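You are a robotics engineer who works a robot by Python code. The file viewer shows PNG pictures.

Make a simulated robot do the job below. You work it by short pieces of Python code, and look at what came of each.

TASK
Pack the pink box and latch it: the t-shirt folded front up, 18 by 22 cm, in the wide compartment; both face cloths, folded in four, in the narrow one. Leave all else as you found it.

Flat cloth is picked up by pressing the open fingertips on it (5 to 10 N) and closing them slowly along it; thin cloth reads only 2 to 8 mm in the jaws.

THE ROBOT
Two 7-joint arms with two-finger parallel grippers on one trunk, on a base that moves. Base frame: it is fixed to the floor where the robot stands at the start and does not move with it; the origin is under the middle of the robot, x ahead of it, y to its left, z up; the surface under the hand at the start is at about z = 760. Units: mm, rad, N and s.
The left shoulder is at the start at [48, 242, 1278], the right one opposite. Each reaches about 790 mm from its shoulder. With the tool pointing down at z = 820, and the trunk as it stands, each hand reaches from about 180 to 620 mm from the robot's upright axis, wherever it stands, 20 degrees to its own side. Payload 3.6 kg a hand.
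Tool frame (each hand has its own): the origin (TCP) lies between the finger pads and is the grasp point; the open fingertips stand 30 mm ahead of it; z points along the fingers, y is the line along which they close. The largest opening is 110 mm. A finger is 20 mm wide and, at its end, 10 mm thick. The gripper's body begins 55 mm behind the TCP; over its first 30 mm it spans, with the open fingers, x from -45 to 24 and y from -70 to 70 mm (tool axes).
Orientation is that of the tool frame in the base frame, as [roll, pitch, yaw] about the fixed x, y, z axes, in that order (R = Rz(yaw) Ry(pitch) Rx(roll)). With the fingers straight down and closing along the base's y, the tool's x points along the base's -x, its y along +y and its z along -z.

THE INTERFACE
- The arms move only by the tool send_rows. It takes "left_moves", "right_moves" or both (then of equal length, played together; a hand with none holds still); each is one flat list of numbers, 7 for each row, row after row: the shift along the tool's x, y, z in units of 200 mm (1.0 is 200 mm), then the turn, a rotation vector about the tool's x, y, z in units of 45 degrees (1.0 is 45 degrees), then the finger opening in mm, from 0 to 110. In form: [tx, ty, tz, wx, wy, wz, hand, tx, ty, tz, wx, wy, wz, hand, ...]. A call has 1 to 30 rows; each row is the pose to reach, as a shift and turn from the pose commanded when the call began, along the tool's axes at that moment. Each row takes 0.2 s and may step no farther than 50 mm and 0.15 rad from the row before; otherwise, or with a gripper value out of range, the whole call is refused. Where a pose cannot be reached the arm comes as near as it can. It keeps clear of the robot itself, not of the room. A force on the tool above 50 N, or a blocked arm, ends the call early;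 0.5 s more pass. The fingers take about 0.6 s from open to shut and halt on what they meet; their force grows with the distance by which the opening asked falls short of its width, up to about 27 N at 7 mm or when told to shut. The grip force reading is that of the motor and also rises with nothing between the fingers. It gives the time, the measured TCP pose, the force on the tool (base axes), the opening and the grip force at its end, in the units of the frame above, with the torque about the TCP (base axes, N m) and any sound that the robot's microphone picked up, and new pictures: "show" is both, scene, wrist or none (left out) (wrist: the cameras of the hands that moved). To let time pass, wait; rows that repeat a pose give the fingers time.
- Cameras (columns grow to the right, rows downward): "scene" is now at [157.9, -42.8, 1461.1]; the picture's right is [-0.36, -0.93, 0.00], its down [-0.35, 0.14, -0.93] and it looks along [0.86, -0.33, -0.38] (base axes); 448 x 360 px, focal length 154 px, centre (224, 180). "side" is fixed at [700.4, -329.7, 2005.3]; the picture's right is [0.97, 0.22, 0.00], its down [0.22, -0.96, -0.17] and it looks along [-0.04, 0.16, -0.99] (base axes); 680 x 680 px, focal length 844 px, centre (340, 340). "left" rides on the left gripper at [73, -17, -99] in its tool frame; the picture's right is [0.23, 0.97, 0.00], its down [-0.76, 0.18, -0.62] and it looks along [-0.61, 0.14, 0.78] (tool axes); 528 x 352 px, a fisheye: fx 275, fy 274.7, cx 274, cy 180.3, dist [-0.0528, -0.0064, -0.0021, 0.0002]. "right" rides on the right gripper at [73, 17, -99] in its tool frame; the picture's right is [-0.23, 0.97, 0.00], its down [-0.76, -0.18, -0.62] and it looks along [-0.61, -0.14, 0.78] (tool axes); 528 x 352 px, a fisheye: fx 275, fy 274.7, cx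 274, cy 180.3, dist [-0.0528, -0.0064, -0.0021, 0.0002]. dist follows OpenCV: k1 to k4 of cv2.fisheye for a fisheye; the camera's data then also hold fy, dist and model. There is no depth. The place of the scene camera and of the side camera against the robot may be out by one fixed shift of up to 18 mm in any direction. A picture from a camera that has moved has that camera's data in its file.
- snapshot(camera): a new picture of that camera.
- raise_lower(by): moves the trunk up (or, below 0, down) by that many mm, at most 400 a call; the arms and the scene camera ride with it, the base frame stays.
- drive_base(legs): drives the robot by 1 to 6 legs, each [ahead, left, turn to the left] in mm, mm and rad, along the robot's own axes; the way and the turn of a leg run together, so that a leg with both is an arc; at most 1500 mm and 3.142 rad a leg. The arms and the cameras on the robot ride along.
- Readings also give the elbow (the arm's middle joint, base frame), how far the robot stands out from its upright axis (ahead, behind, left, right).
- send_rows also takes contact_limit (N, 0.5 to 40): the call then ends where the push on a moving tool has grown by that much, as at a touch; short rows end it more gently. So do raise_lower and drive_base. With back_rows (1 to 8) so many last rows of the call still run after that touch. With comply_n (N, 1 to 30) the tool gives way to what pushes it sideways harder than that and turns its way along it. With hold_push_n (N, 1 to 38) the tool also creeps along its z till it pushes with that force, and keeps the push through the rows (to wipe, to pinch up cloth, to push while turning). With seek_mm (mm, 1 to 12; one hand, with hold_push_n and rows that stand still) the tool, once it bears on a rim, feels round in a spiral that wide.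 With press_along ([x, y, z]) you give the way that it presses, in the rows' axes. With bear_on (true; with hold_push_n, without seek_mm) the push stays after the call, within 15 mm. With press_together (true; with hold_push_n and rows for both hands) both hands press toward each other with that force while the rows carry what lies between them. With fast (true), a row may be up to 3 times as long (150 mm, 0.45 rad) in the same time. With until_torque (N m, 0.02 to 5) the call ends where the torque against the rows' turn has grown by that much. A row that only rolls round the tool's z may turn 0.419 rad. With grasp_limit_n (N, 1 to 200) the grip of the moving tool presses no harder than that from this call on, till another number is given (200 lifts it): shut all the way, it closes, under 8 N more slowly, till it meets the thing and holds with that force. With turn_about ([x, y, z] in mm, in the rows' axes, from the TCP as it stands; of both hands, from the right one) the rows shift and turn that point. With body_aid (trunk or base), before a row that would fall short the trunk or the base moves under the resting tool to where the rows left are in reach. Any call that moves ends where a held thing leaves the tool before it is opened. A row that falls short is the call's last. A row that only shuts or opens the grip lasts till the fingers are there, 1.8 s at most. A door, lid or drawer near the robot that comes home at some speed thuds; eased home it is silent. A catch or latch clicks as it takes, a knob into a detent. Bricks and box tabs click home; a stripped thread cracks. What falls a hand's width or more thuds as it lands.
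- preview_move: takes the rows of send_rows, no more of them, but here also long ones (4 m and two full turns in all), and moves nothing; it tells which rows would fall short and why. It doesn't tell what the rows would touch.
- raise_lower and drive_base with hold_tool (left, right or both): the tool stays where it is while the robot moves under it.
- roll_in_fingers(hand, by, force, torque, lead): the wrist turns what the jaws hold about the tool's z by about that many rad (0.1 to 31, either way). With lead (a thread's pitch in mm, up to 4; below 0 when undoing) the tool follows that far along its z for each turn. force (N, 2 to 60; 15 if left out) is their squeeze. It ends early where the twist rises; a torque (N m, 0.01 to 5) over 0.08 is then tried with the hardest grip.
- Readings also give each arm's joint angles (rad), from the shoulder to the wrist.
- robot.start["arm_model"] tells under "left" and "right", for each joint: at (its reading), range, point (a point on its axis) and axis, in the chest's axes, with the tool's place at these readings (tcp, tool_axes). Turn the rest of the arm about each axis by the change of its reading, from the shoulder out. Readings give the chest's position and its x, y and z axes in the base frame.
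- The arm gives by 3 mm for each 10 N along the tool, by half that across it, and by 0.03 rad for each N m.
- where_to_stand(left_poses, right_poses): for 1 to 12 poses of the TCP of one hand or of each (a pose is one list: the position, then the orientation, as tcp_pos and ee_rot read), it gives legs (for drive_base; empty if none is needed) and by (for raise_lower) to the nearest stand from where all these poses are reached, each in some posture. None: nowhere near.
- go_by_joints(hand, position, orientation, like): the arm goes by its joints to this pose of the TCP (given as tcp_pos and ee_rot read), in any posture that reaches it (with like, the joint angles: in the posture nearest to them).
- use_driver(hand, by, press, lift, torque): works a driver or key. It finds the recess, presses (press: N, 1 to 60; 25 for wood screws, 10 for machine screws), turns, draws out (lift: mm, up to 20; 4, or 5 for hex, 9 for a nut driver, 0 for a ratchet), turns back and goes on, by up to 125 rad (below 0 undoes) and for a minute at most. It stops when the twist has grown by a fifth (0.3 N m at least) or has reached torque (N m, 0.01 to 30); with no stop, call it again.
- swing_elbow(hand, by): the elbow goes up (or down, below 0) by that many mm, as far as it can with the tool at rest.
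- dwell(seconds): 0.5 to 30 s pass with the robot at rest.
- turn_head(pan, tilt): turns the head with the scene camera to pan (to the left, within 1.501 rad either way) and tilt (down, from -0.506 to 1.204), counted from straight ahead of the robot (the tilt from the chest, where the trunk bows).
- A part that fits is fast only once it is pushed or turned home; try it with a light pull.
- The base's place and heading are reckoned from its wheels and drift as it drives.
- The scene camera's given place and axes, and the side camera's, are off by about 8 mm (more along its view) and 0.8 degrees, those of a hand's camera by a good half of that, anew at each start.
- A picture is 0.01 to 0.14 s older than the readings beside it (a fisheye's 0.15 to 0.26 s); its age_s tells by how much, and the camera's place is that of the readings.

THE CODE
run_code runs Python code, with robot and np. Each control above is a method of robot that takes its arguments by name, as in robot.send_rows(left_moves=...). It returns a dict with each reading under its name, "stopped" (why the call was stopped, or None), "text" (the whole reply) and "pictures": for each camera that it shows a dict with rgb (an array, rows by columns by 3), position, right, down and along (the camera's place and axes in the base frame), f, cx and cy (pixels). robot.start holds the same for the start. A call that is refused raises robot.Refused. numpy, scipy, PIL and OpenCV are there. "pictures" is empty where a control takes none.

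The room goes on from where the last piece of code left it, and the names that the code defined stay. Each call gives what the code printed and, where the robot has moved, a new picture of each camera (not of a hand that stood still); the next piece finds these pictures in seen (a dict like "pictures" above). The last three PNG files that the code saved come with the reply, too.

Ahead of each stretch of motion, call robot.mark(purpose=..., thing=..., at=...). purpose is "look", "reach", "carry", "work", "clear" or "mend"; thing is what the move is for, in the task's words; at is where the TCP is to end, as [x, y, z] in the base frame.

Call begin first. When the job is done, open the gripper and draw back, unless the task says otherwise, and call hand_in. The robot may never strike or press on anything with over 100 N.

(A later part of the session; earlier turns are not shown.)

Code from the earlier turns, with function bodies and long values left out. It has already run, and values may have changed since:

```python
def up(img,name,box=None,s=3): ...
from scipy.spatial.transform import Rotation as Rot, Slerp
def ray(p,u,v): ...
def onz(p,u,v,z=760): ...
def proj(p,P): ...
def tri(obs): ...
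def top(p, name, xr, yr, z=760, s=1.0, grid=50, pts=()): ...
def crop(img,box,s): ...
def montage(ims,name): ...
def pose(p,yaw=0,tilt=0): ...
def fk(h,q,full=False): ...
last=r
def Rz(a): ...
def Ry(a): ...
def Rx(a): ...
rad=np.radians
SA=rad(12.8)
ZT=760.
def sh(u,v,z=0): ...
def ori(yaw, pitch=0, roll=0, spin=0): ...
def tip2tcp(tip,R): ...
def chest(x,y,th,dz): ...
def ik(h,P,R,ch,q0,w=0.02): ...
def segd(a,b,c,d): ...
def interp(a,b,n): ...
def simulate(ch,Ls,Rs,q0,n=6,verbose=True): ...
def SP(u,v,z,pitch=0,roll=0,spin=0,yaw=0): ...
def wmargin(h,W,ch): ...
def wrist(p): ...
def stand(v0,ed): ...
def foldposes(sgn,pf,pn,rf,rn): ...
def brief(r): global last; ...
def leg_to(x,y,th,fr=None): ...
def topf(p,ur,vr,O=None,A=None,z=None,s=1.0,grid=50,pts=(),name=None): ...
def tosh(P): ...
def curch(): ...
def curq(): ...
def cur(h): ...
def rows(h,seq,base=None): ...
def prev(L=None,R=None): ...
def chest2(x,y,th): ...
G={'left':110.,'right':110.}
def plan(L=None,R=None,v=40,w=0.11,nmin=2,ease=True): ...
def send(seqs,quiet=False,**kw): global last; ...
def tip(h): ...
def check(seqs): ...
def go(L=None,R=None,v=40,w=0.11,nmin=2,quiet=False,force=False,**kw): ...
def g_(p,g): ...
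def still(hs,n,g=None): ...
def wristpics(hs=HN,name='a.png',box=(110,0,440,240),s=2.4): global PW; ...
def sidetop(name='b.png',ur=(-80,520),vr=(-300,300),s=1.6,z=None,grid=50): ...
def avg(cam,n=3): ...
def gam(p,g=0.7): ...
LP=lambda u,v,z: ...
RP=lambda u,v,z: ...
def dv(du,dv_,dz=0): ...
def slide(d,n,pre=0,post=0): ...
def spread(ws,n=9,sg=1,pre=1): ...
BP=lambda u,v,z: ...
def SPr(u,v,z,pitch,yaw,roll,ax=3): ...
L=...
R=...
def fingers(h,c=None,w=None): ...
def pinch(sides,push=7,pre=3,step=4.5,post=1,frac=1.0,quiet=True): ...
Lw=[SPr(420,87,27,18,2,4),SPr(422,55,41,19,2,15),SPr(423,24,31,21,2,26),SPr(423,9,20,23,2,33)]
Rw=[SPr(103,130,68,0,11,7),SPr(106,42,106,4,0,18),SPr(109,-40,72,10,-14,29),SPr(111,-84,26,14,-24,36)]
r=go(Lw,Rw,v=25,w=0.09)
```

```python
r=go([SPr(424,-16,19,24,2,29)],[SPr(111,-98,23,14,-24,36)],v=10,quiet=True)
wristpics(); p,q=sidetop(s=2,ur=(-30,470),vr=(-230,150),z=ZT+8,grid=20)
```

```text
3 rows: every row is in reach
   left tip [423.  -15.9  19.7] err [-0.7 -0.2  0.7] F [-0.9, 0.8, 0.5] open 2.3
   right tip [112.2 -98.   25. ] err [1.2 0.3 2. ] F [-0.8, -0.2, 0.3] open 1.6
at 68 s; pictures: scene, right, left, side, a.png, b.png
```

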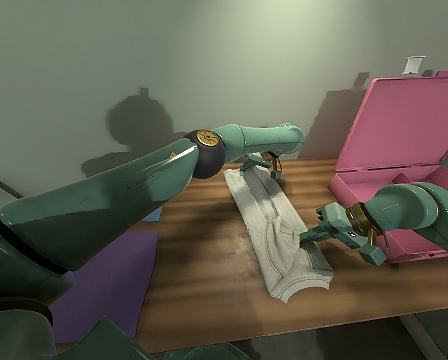

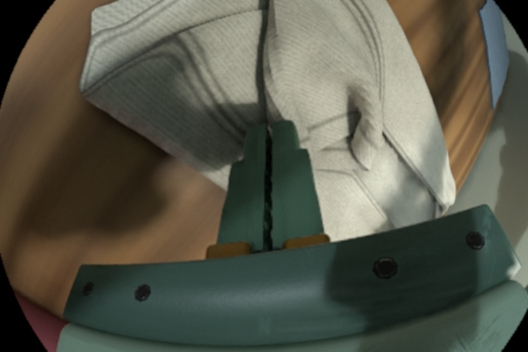

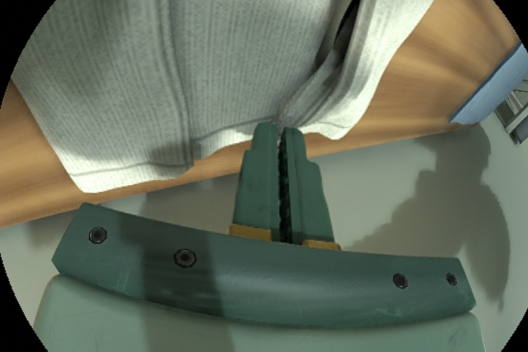

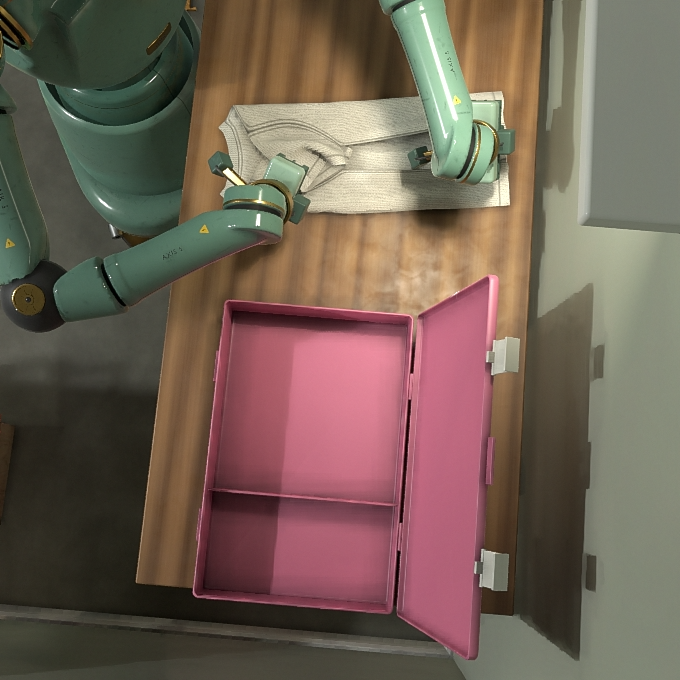

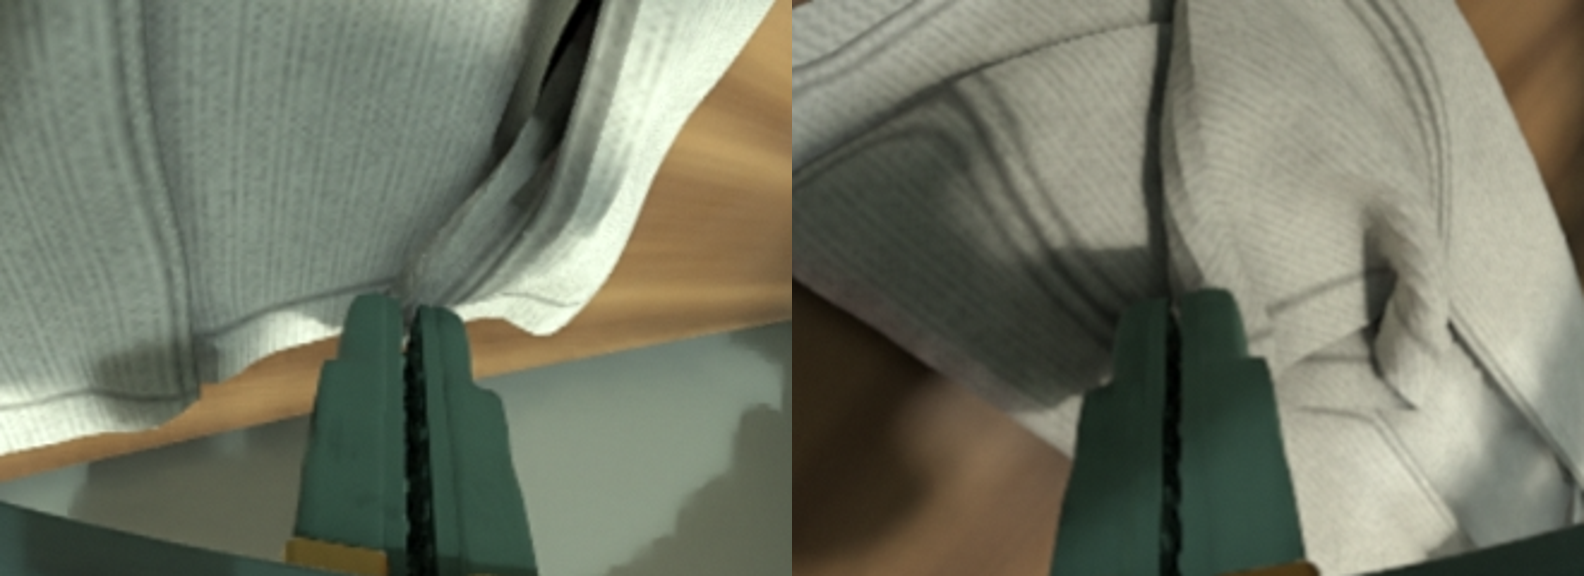

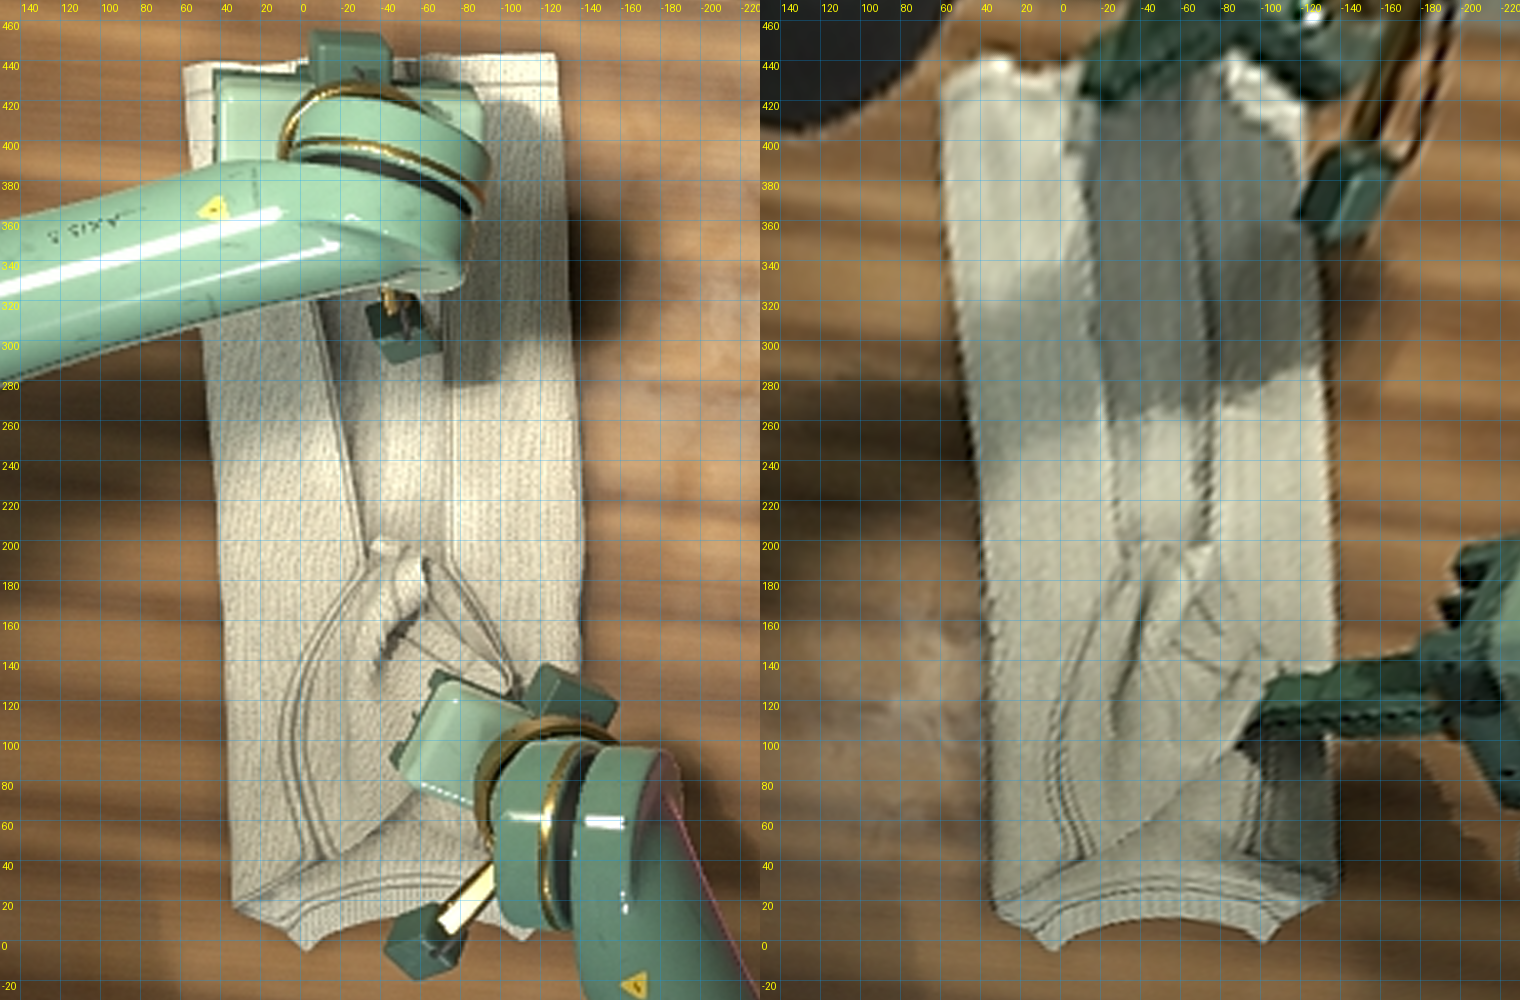

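```python
def lowz(p,g): 
    R=p[1]; return (p[0]+30*R[:,2])[2]-ZT-10*abs(R[2,0])-(g/2+10)*abs(R[2,1])
def release(first,rest,g,n0=2,**kw):
    s={h:[g_(first[h],g)]*n0 for h in first}
    G0=dict(G); sv=dict(last); 
    for h in first:
        G[h]=g; last[h+'_tcp_pos']=list(first[h][0]); last[h+'_ee_rot']=list(Rot.from_matrix(first[h][1]).as_euler('xyz'))
    try: s2=plan(rest.get('left'),rest.get('right'),**kw)
    finally: G.update(G0); last.update(sv)
    s={h:s[h]+s2[h] for h in first}
    print('lowest',{h:round(min(lowz(a,a[2]) for a in s[h]),1) for h in s})
    if not check(s): raise RuntimeError('short')
    return send(s,quiet=True)
robot.mark(purpose="clear",thing="t-shirt",at=list(map(float,sh(100,-160,100))))
r=release({'left':SPr(424,-19,25,24,2,27),'right':SPr(112,-99,29,14,-24,35)},
 {'left':[SPr(424,-30,20,22,2,12),SPr(424,-48,18,20,2,2),SPr(400,-55,65,20,2,0)],
  'right':[SPr(112,-112,25,10,-22,20),SPr(112,-138,21,6,-20,8),SPr(100,-160,70,4,-20,0)]},18,v=20)
wristpics(); p,q=sidetop(s=2,ur=(-30,470),vr=(-230,150),z=ZT+8,grid=20)
```

```text
lowest {'left': np.float64(12.2), 'right': np.float64(18.1)}
10 rows: every row is in reach
   left tip [401.7 -55.3  63.6] err [ 1.7  0.  -1.4] F [0.1, 0.1, 0.1] open 18.4
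   right tip [  99.1 -160.7   69.6] err [-0.9 -1.  -0.4] F [-0.2, -0.1, -0.3] open 18.4
at 71 s; pictures: scene, right, left, side, a.png, b.png
```

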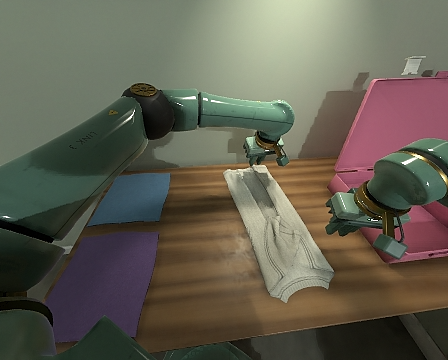

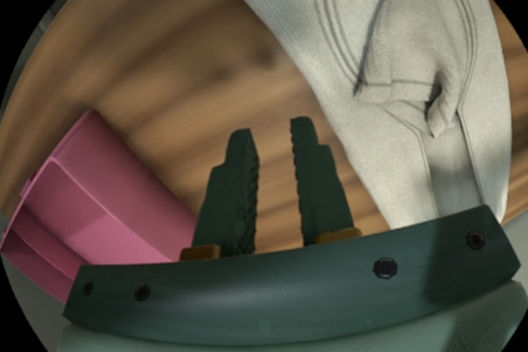

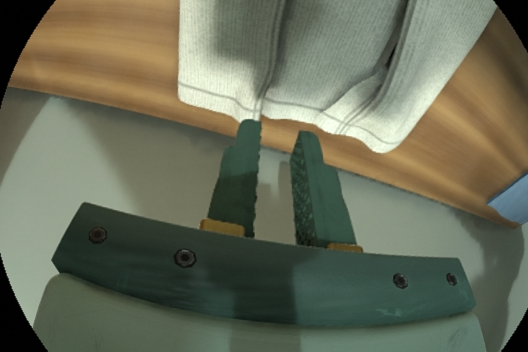

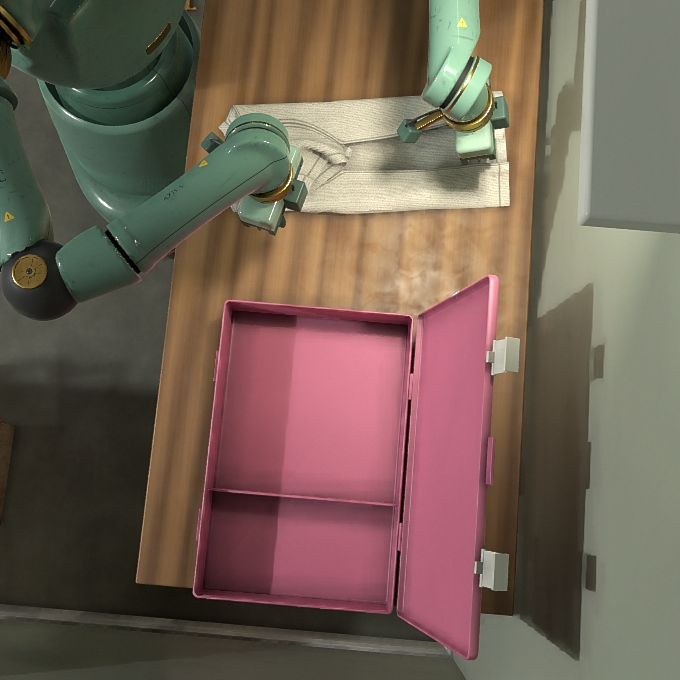

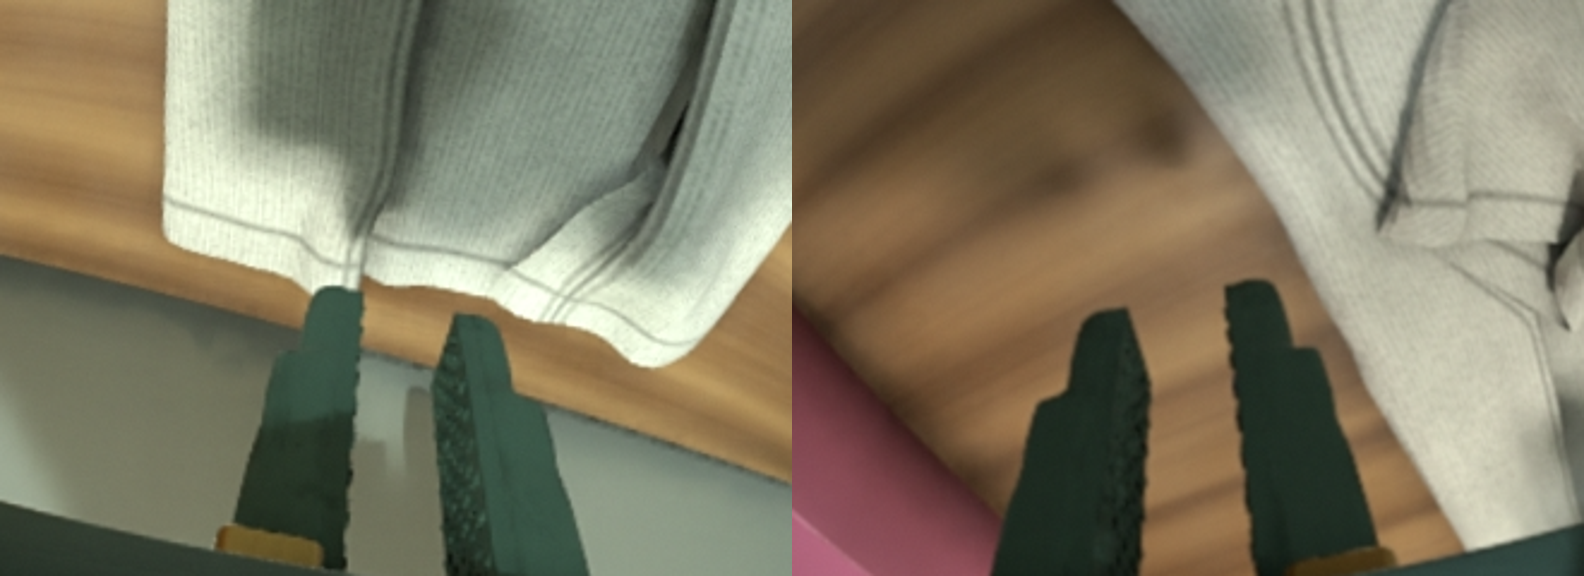

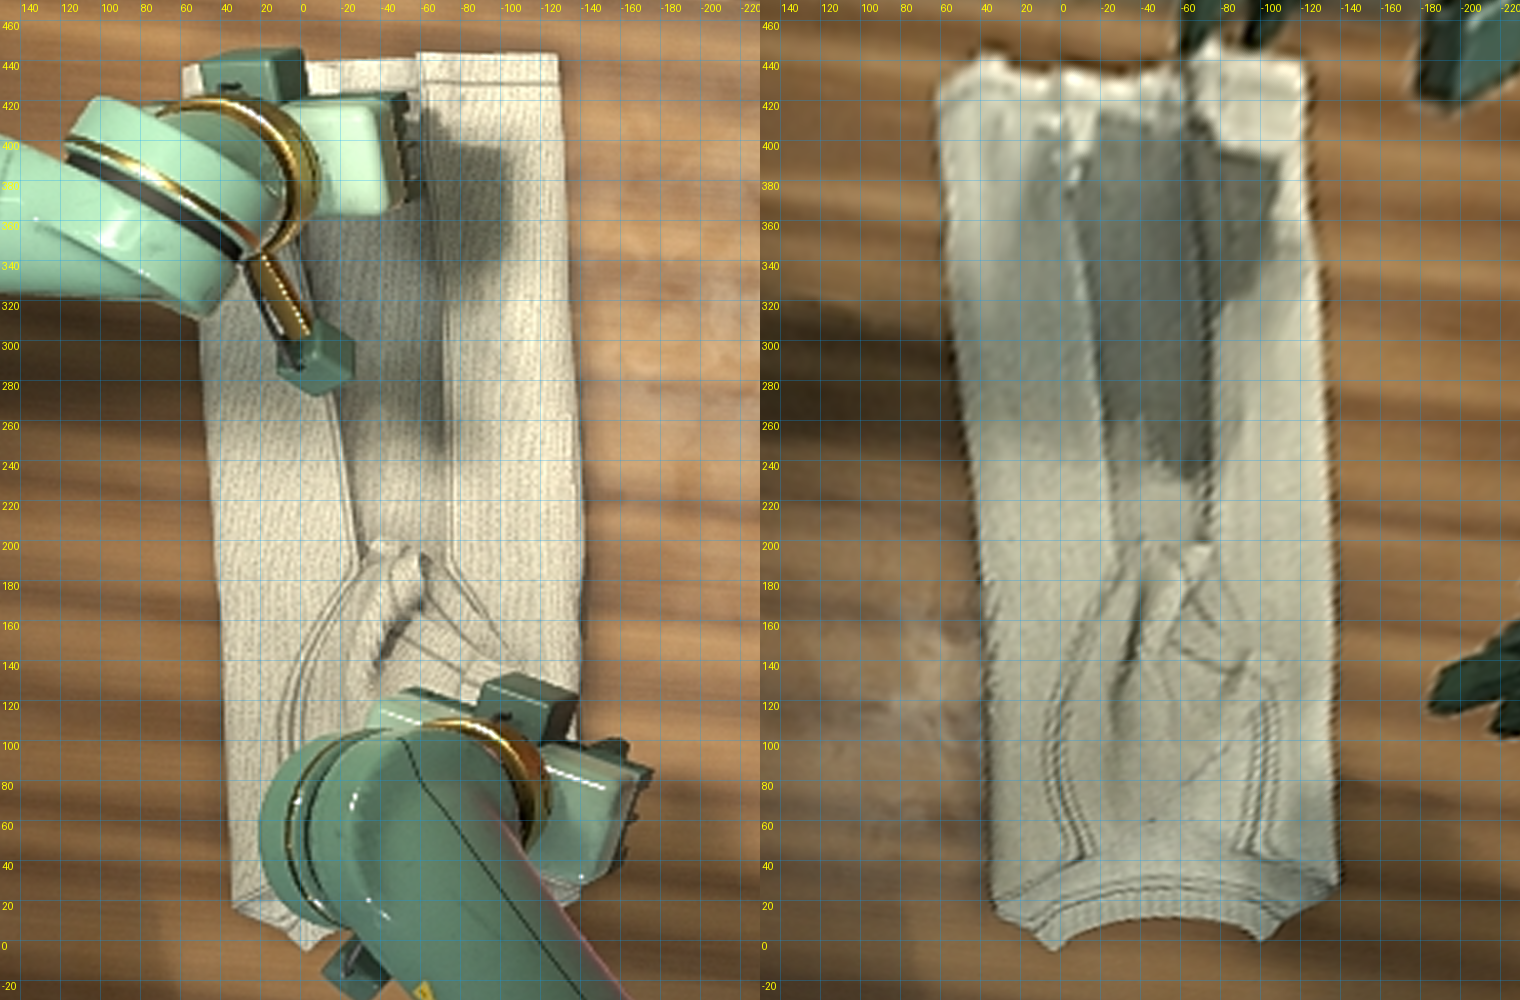

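```python
b=stand(-65,255); print(b)
def CP(s,u,v,z,pitch=20,rot=0,yaw=45,ax=2.7):
    # corner pinch; s=+1 left hand; rot>0: fingers swing forward about the cross axis
    a=Rz(SA+rad(ax))[:,1]; R=Rot.from_rotvec(-a*rad(rot)).as_matrix()@ori(SA+rad(ax-s*yaw),rad(pitch)); return (tip2tcp(sh(u,v,z),R),R)
ch=chest2(b[0],b[1],rad(14.5))
q=simulate(ch,[CP(1,418,42,40),CP(1,418,42,5)],[CP(-1,425,-109,40),CP(-1,425,-109,5)],curq())
b2=b-190*Rz(rad(15.5))[:,0]; ch2=chest2(b2[0],b2[1],rad(14.5))
q=simulate(ch2,[CP(1,130,15,130,rot=15),CP(1,30,10,25,rot=40)],[CP(-1,136,-111,130,rot=15),CP(-1,36,-116,25,rot=40)],q)
```

```text
[124.895  17.752 760.   ]
0 gap 166 l err 0 q [ 1.74  0.23 -1.49  0.87  1.9  -1.41  0.26] elb [ 473.  401. 1019.] | r err 84 q [ 2.14  0.29 -2.23  1.23 -1.66  0.8  -2.98] elb [ 607. -160. 1141.]
1 gap 166 l err 0 q [ 1.68  0.21 -1.5   0.83  1.86 -1.34  0.21] elb [ 472.  395. 1001.] | r err 78 q [ 2.08  0.26 -2.25  1.19 -1.66  0.75 -2.98] elb [ 612. -151. 1120.]
0 gap 141 l err 0 q [ 1.93  0.56 -1.58  1.77  1.62 -1.4   0.89] elb [ 237.  437. 1072.] | r err 0 q [ 2.41  0.36 -2.24  1.74 -1.78  0.79 -2.77] elb [ 403. -256. 1196.]
1 gap 140 l err 0 q [ 1.56  0.63 -1.82  2.28  0.61 -1.65  1.54] elb [208. 451. 967.] | r err 67 q [ 2.55 -0.22 -2.55  2.15 -2.68  1.03 -1.45] elb [ 342.  -93. 1227.]
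at 71 s; pictures: none, as the robot has not moved
```

```python
robot.mark(purpose="reach",thing="t-shirt",at=list(map(float,CP(-1,425,-109,5)[0])))
r=brief(robot.drive_base(legs=[leg_to(b[0],b[1],rad(14.5))]))
r=robot.turn_head(pan=0.0,tilt=0.7); last=r
print(tosh(tip('left')),tosh(tip('right')))
p,q=sidetop(s=2,ur=(-30,470),vr=(-230,150),z=ZT+8,grid=20)
```

```text
t 73.8 stopped None
 l pos [756.3, 305.4, 852.7] rot [3.141, 0.351, -2.227] F [1.1, -0.6, 0.5] open 18.4 gf 0.1 q [ 1.97  0.26 -1.85  1.19  1.91 -1.67  2.15] elb [ 473.  406. 1081.]
 r pos [650.6, 12.4, 860.2] rot [3.135, 0.074, -2.609] F [-0.5, 0.1, -0.9] open 18.4 gf 0.0 q [ 1.85  0.64 -1.58  1.94 -2.22  1.84 -2.71] elb [ 600. -281. 1051.]
 base [124.3, 21.3, 0.237] chest [227.9, 42.8, 1059.9] out [718.0, 315.0, 369.0, 463.0]
[372.028  82.615  64.429] [ 198.157 -185.412   70.283]
at 75 s; pictures: scene, right, left, side, b.png
```

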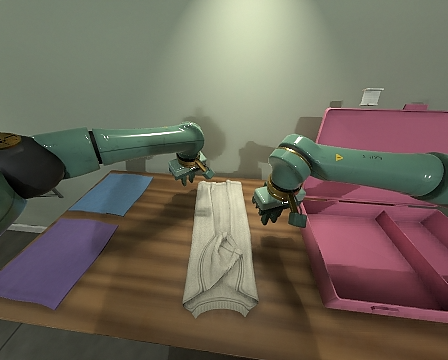

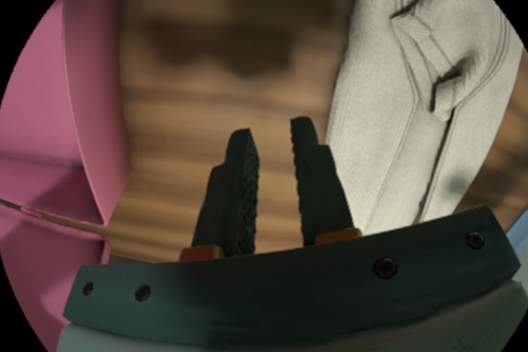

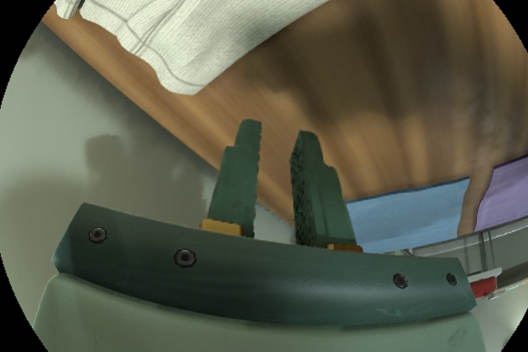

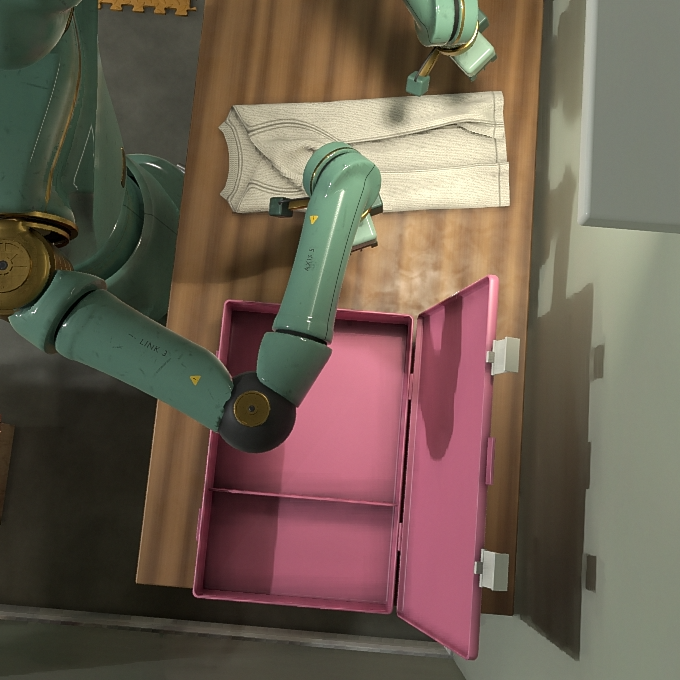

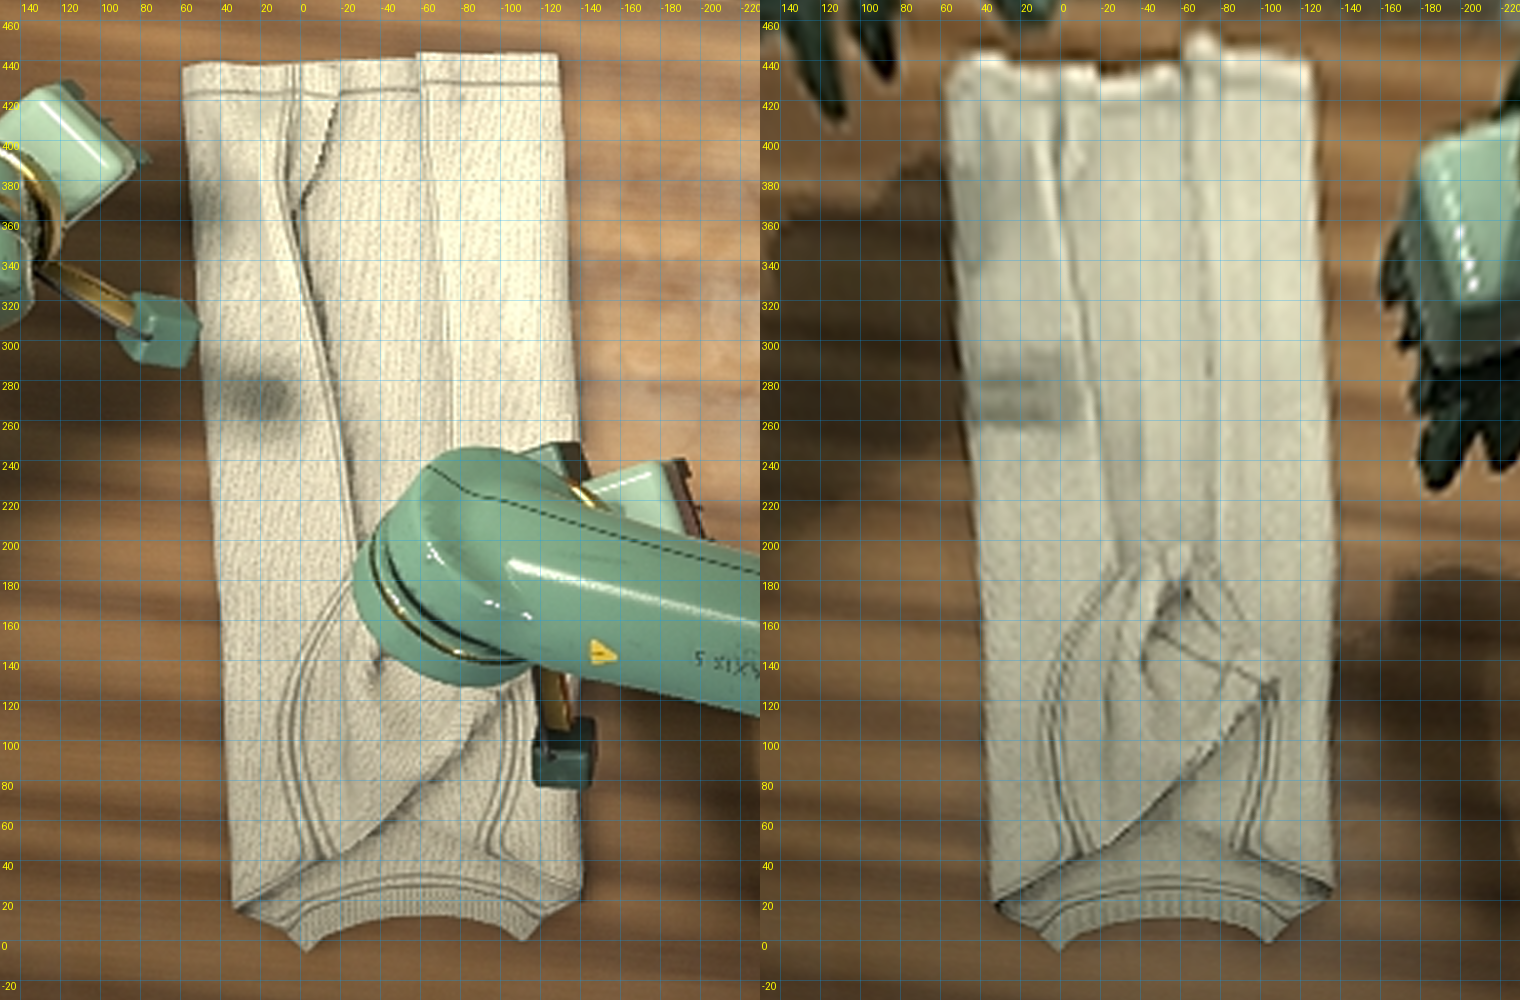

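```python
def jpath(h,q1,n=11):
    q0=curq()[h]; c,Rc=curch(); out=[]
    for t in np.linspace(0,1,n):
        p,T,pts,_=fk(h,q0+(q1-q0)*t,True); out.append((c+Rc@p,Rc@T,c+Rc@pts[3]))
    a,b_=out[0][0],out[-1][0]
    for p,T,e in out:
        s=np.clip((p-a)@(b_-a)/((b_-a)@(b_-a)),0,1); print('  tip',tosh(p+30*T[:,2]).round(),'dev',np.linalg.norm(p-a-s*(b_-a)).round(),'elb',tosh(e).round())
for tgt in (CP(-1,380,-115,90,pitch=35),CP(-1,330,-115,140,pitch=50)):
    q1,er,_=ik('right',*tgt,curch(),[1.8,0.4,-1.5,1.2,1.8,-1.3,0.3]); print(q1,er); jpath('right',q1)
```

```text
[ 1.752  0.496 -1.483  1.424  1.717 -1.157  0.441] 0.0007254130504104906
  tip [ 199. -185.   70.] dev 0.0 elb [  83. -462.  292.]
  tip [ 171. -121.   81.] dev 60.0 elb [  86. -458.  289.]
  tip [156. -58. 120.] dev 122.0 elb [  88. -454.  287.]
  tip [167.  -8. 177.] dev 176.0 elb [  90. -451.  285.]
  tip [209.  20. 237.] dev 213.0 elb [  91. -447.  282.]
  tip [275.  23. 278.] dev 222.0 elb [  93. -443.  280.]
  tip [349.   2. 286.] dev 202.0 elb [  95. -439.  277.]
  tip [408. -33. 258.] dev 164.0 elb [  97. -435.  274.]
  tip [435. -70. 203.] dev 115.0 elb [  98. -431.  272.]
  tip [424. -99. 140.] dev 59.0 elb [ 100. -427.  269.]
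  tip [ 380. -115.   90.] dev 0.0 elb [ 101. -423.  267.]
[ 1.714  0.725 -1.426  1.845  1.428 -0.955  0.654] 0.003446535715133311
  tip [ 199. -185.   70.] dev 0.0 elb [  83. -462.  292.]
  tip [ 164. -129.   80.] dev 57.0 elb [  82. -464.  289.]
  tip [137. -75. 115.] dev 114.0 elb [  80. -467.  286.]
  tip [131. -30. 168.] dev 162.0 elb [  79. -469.  282.]
  tip [151.  -2. 227.] dev 193.0 elb [  77. -472.  279.]
  tip [196.   6. 275.] dev 198.0 elb [  75. -474.  276.]
  tip [254.  -4. 298.] dev 181.0 elb [  74. -476.  274.]
  tip [309. -29. 288.] dev 151.0 elb [  72. -479.  271.]
  tip [347. -59. 250.] dev 109.0 elb [  70. -481.  268.]
  tip [355. -89. 195.] dev 57.0 elb [  68. -484.  265.]
  tip [ 330. -115.  140.] dev 0.0 elb [  66. -486.  262.]
at 75 s; pictures: none, as the robot has not moved
```

```python
robot.mark(purpose="reach",thing="t-shirt",at=list(map(float,CP(1,418,42,8)[0])))
r=go([g_(CP(1,412,50,45,pitch=26),34)],None,w=0.14,quiet=True)
robot.mark(purpose="reach",thing="t-shirt",at=list(map(float,CP(-1,425,-109,8)[0])))
tgt=CP(-1,320,-125,150,pitch=52)
q1,er,_=ik('right',*tgt,curch(),[1.8,0.4,-1.5,1.2,1.8,-1.3,0.3]); jpath('right',q1)
try:
    r=brief(robot.go_by_joints(hand='right',position=list(map(float,tgt[0])),orientation=list(map(float,Rot.from_matrix(tgt[1]).as_euler('xyz'))),like=list(map(float,q1))))
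except robot.Refused as e: print('refused',e)
```

```text
13 rows: every row is in reach
   left tip [412.7  49.1  45.2] err [ 0.8 -0.8  0.1] F [0.9, 0.7, -0.2] open 32.6
  tip [ 198. -184.   70.] dev 0.0 elb [  83. -462.  292.]
  tip [ 162. -130.   80.] dev 56.0 elb [  81. -466.  288.]
  tip [135. -78. 115.] dev 113.0 elb [  78. -470.  285.]
  tip [127. -35. 169.] dev 161.0 elb [  75. -474.  282.]
  tip [145.  -8. 228.] dev 191.0 elb [  73. -477.  279.]
  tip [187.  -1. 277.] dev 195.0 elb [  70. -481.  276.]
  tip [242. -12. 301.] dev 179.0 elb [  67. -485.  273.]
  tip [297. -37. 294.] dev 149.0 elb [  64. -489.  271.]
  tip [334. -68. 258.] dev 108.0 elb [  61. -493.  268.]
  tip [343. -98. 205.] dev 57.0 elb [  58. -497.  265.]
  tip [ 320. -125.  150.] dev 0.0 elb [  54. -500.  263.]
t 82.5 stopped None
 l pos [797.9, 296.9, 831.9] rot [3.14, 0.454, 2.628] F [0.2, -0.3, 0.9] open 32.6 gf 0.2 q [ 1.73  0.39 -1.51  1.1   1.83 -1.26  0.3 ] elb [ 454.  443. 1022.]
 r pos [747.9, 79.5, 929.3] rot [3.138, 0.903, -2.089] F [0.4, 1.0, 0.6] open 18.4 gf 0.1 q [ 1.7   0.78 -1.4   1.91  1.41 -0.94  0.66] elb [ 583. -324. 1021.]
 base [124.2, 21.7, 0.237] chest [227.2, 43.5, 1060.3] out [754.0, 315.0, 403.0, 508.0]
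at 83 s; pictures: scene, right, left, side
```

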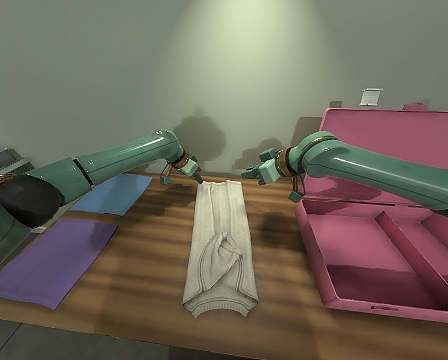

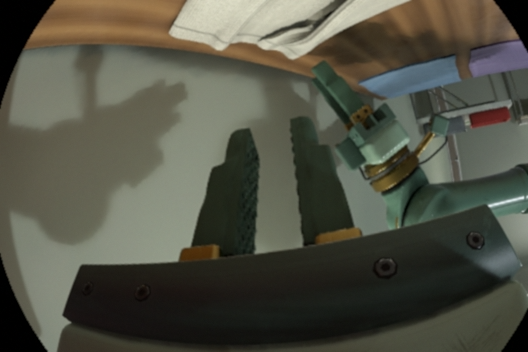

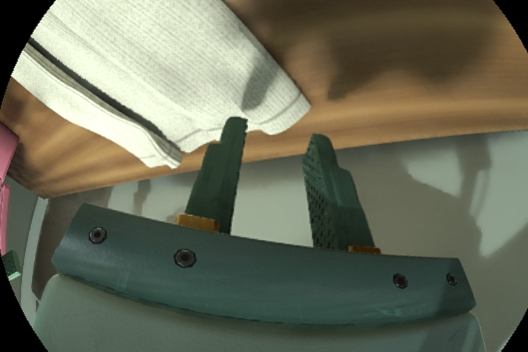

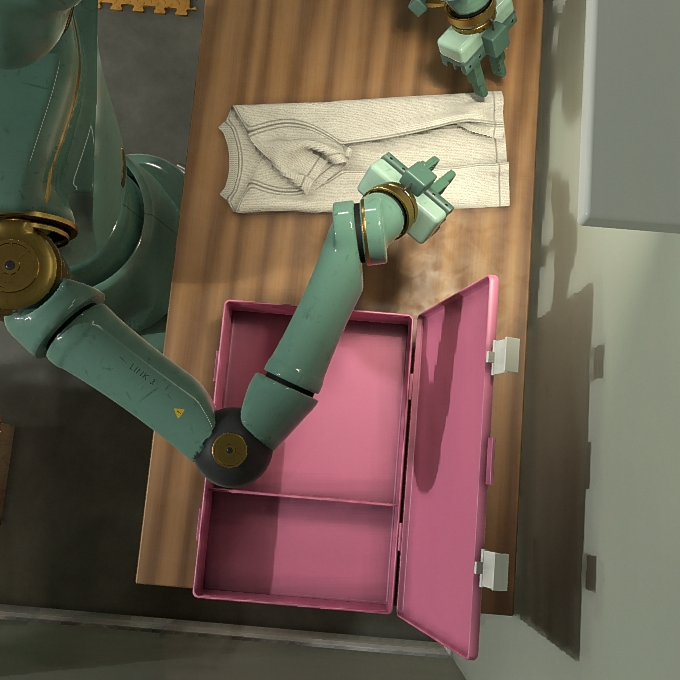

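```python
r=prev([CP(1,422,37,30),CP(1,423,36,8),CP(1,413,25,8)],[CP(-1,427,-106,30),CP(-1,428,-105,8),CP(-1,417,-95,8)])
r=go([g_(CP(1,422,37,32),36)],[g_(CP(-1,427,-106,32),36)],quiet=True)
wristpics()
montage([topf(PW['left'],(330,520),(-60,140),s=4,grid=10,z=ZT+5,pts=fingers('left')),topf(PW['right'],(330,520),(-200,0),s=4,grid=10,z=ZT+5,pts=fingers('right'))],'b.png')
```

```text
every row is in reach
6 rows: every row is in reach
   left tip [421.9  37.3  31.9] err [-0.4  0.5 -0.2] F [0.5, -0.9, -0.7] open 35.7
   right tip [ 426.1 -105.2   31.7] err [-1.   0.4 -0.4] F [-0.8, 0.4, 0.5] open 36.4
at 84 s; pictures: scene, right, left, side, a.png, b.png
```

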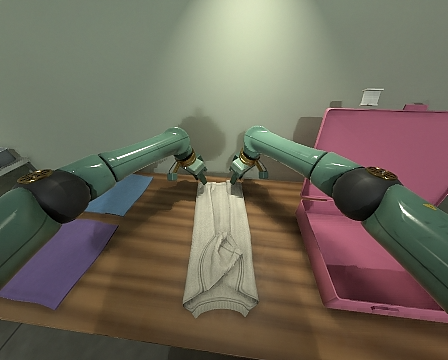

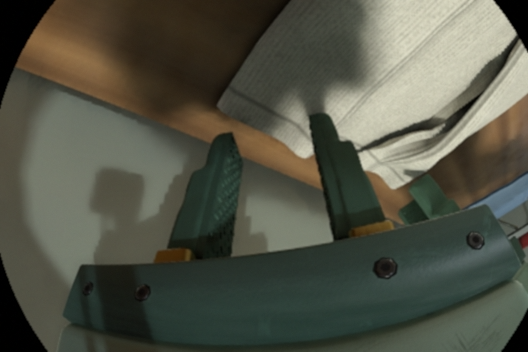

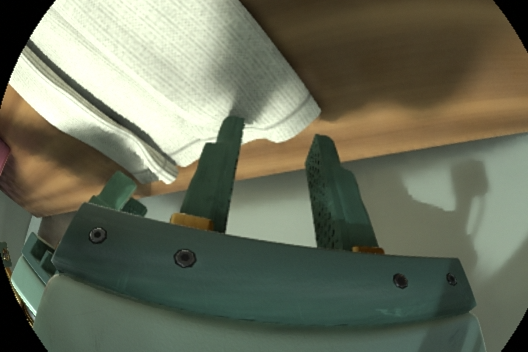

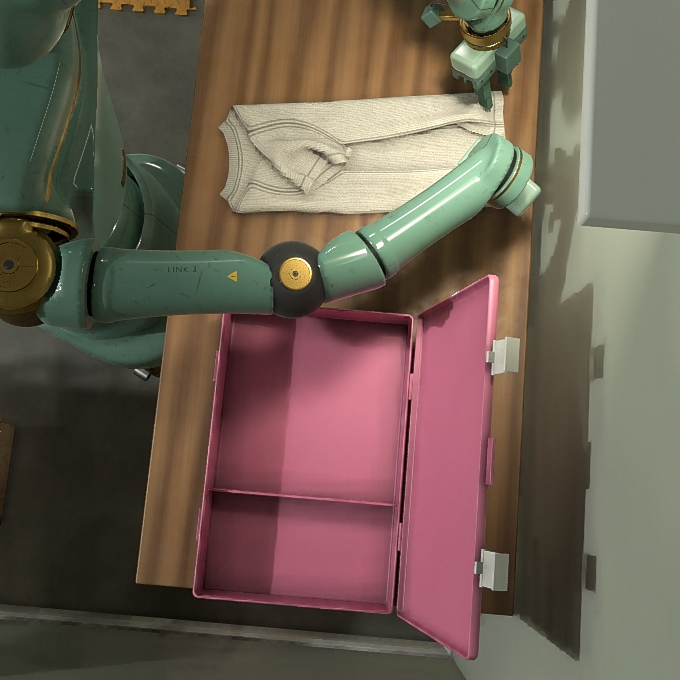

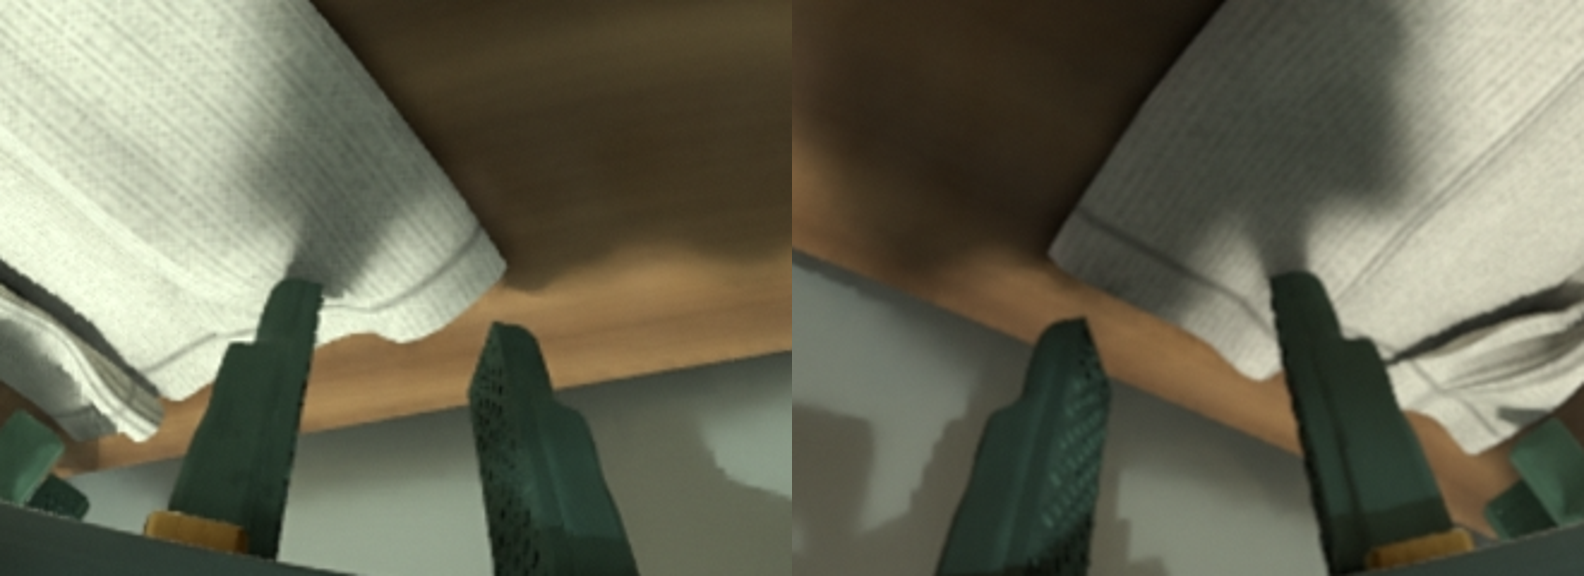

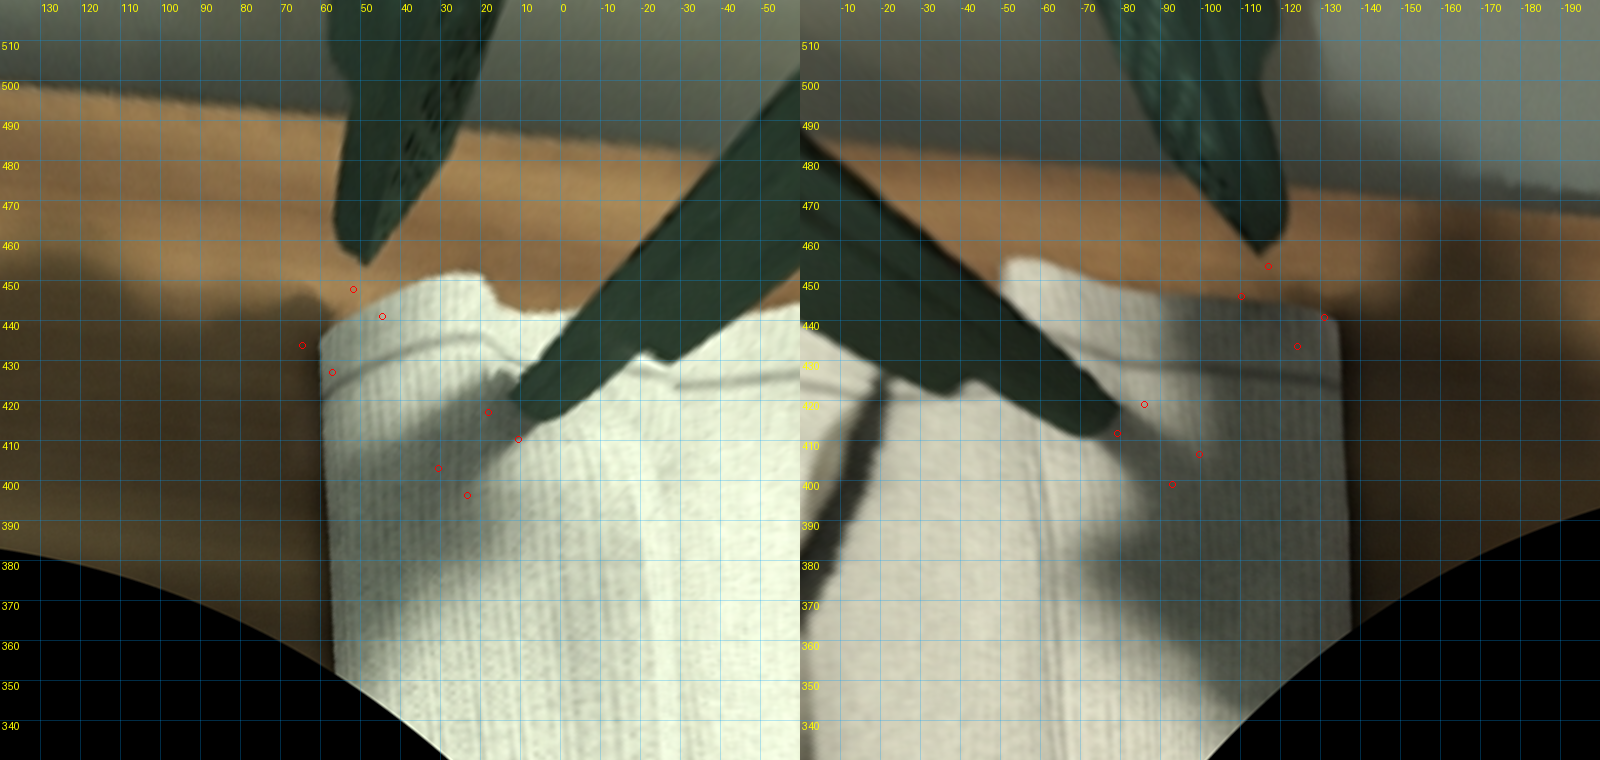

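```python
r=go([CP(1,421,37,9)],[CP(-1,426,-108,9)],v=14,quiet=True)
robot.mark(purpose="work",thing="t-shirt",at=list(map(float,CP(1,412,28,8)[0])))
r=pinch({'left':-1,'right':1},push=8,pre=4,frac=0.8)
wristpics(); p,q=sidetop(s=2,ur=(-30,470),vr=(-230,150),z=ZT+8,grid=20)
```

```text
2 rows: every row is in reach
   left tip [420.1  38.3   8.5] err [-0.9  1.  -0.4] F [-0.2, -0.9, 0.4] open 35.7
   right tip [ 425.1 -109.1    8.8] err [-0.7 -1.2 -0.2] F [1.0, 0.3, 0.0] open 36.4
   left tip [413.9  28.2   6.2] err [ 2.2 -0.2 -2.4] F [1.6, 1.4, 8.6] open 4.0
   right tip [418.8 -98.3   6.7] err [ 2.6  2.8 -2.1] F [1.3, -1.3, 8.5] open 3.8
at 88 s; pictures: scene, right, left, side, a.png, b.png
```

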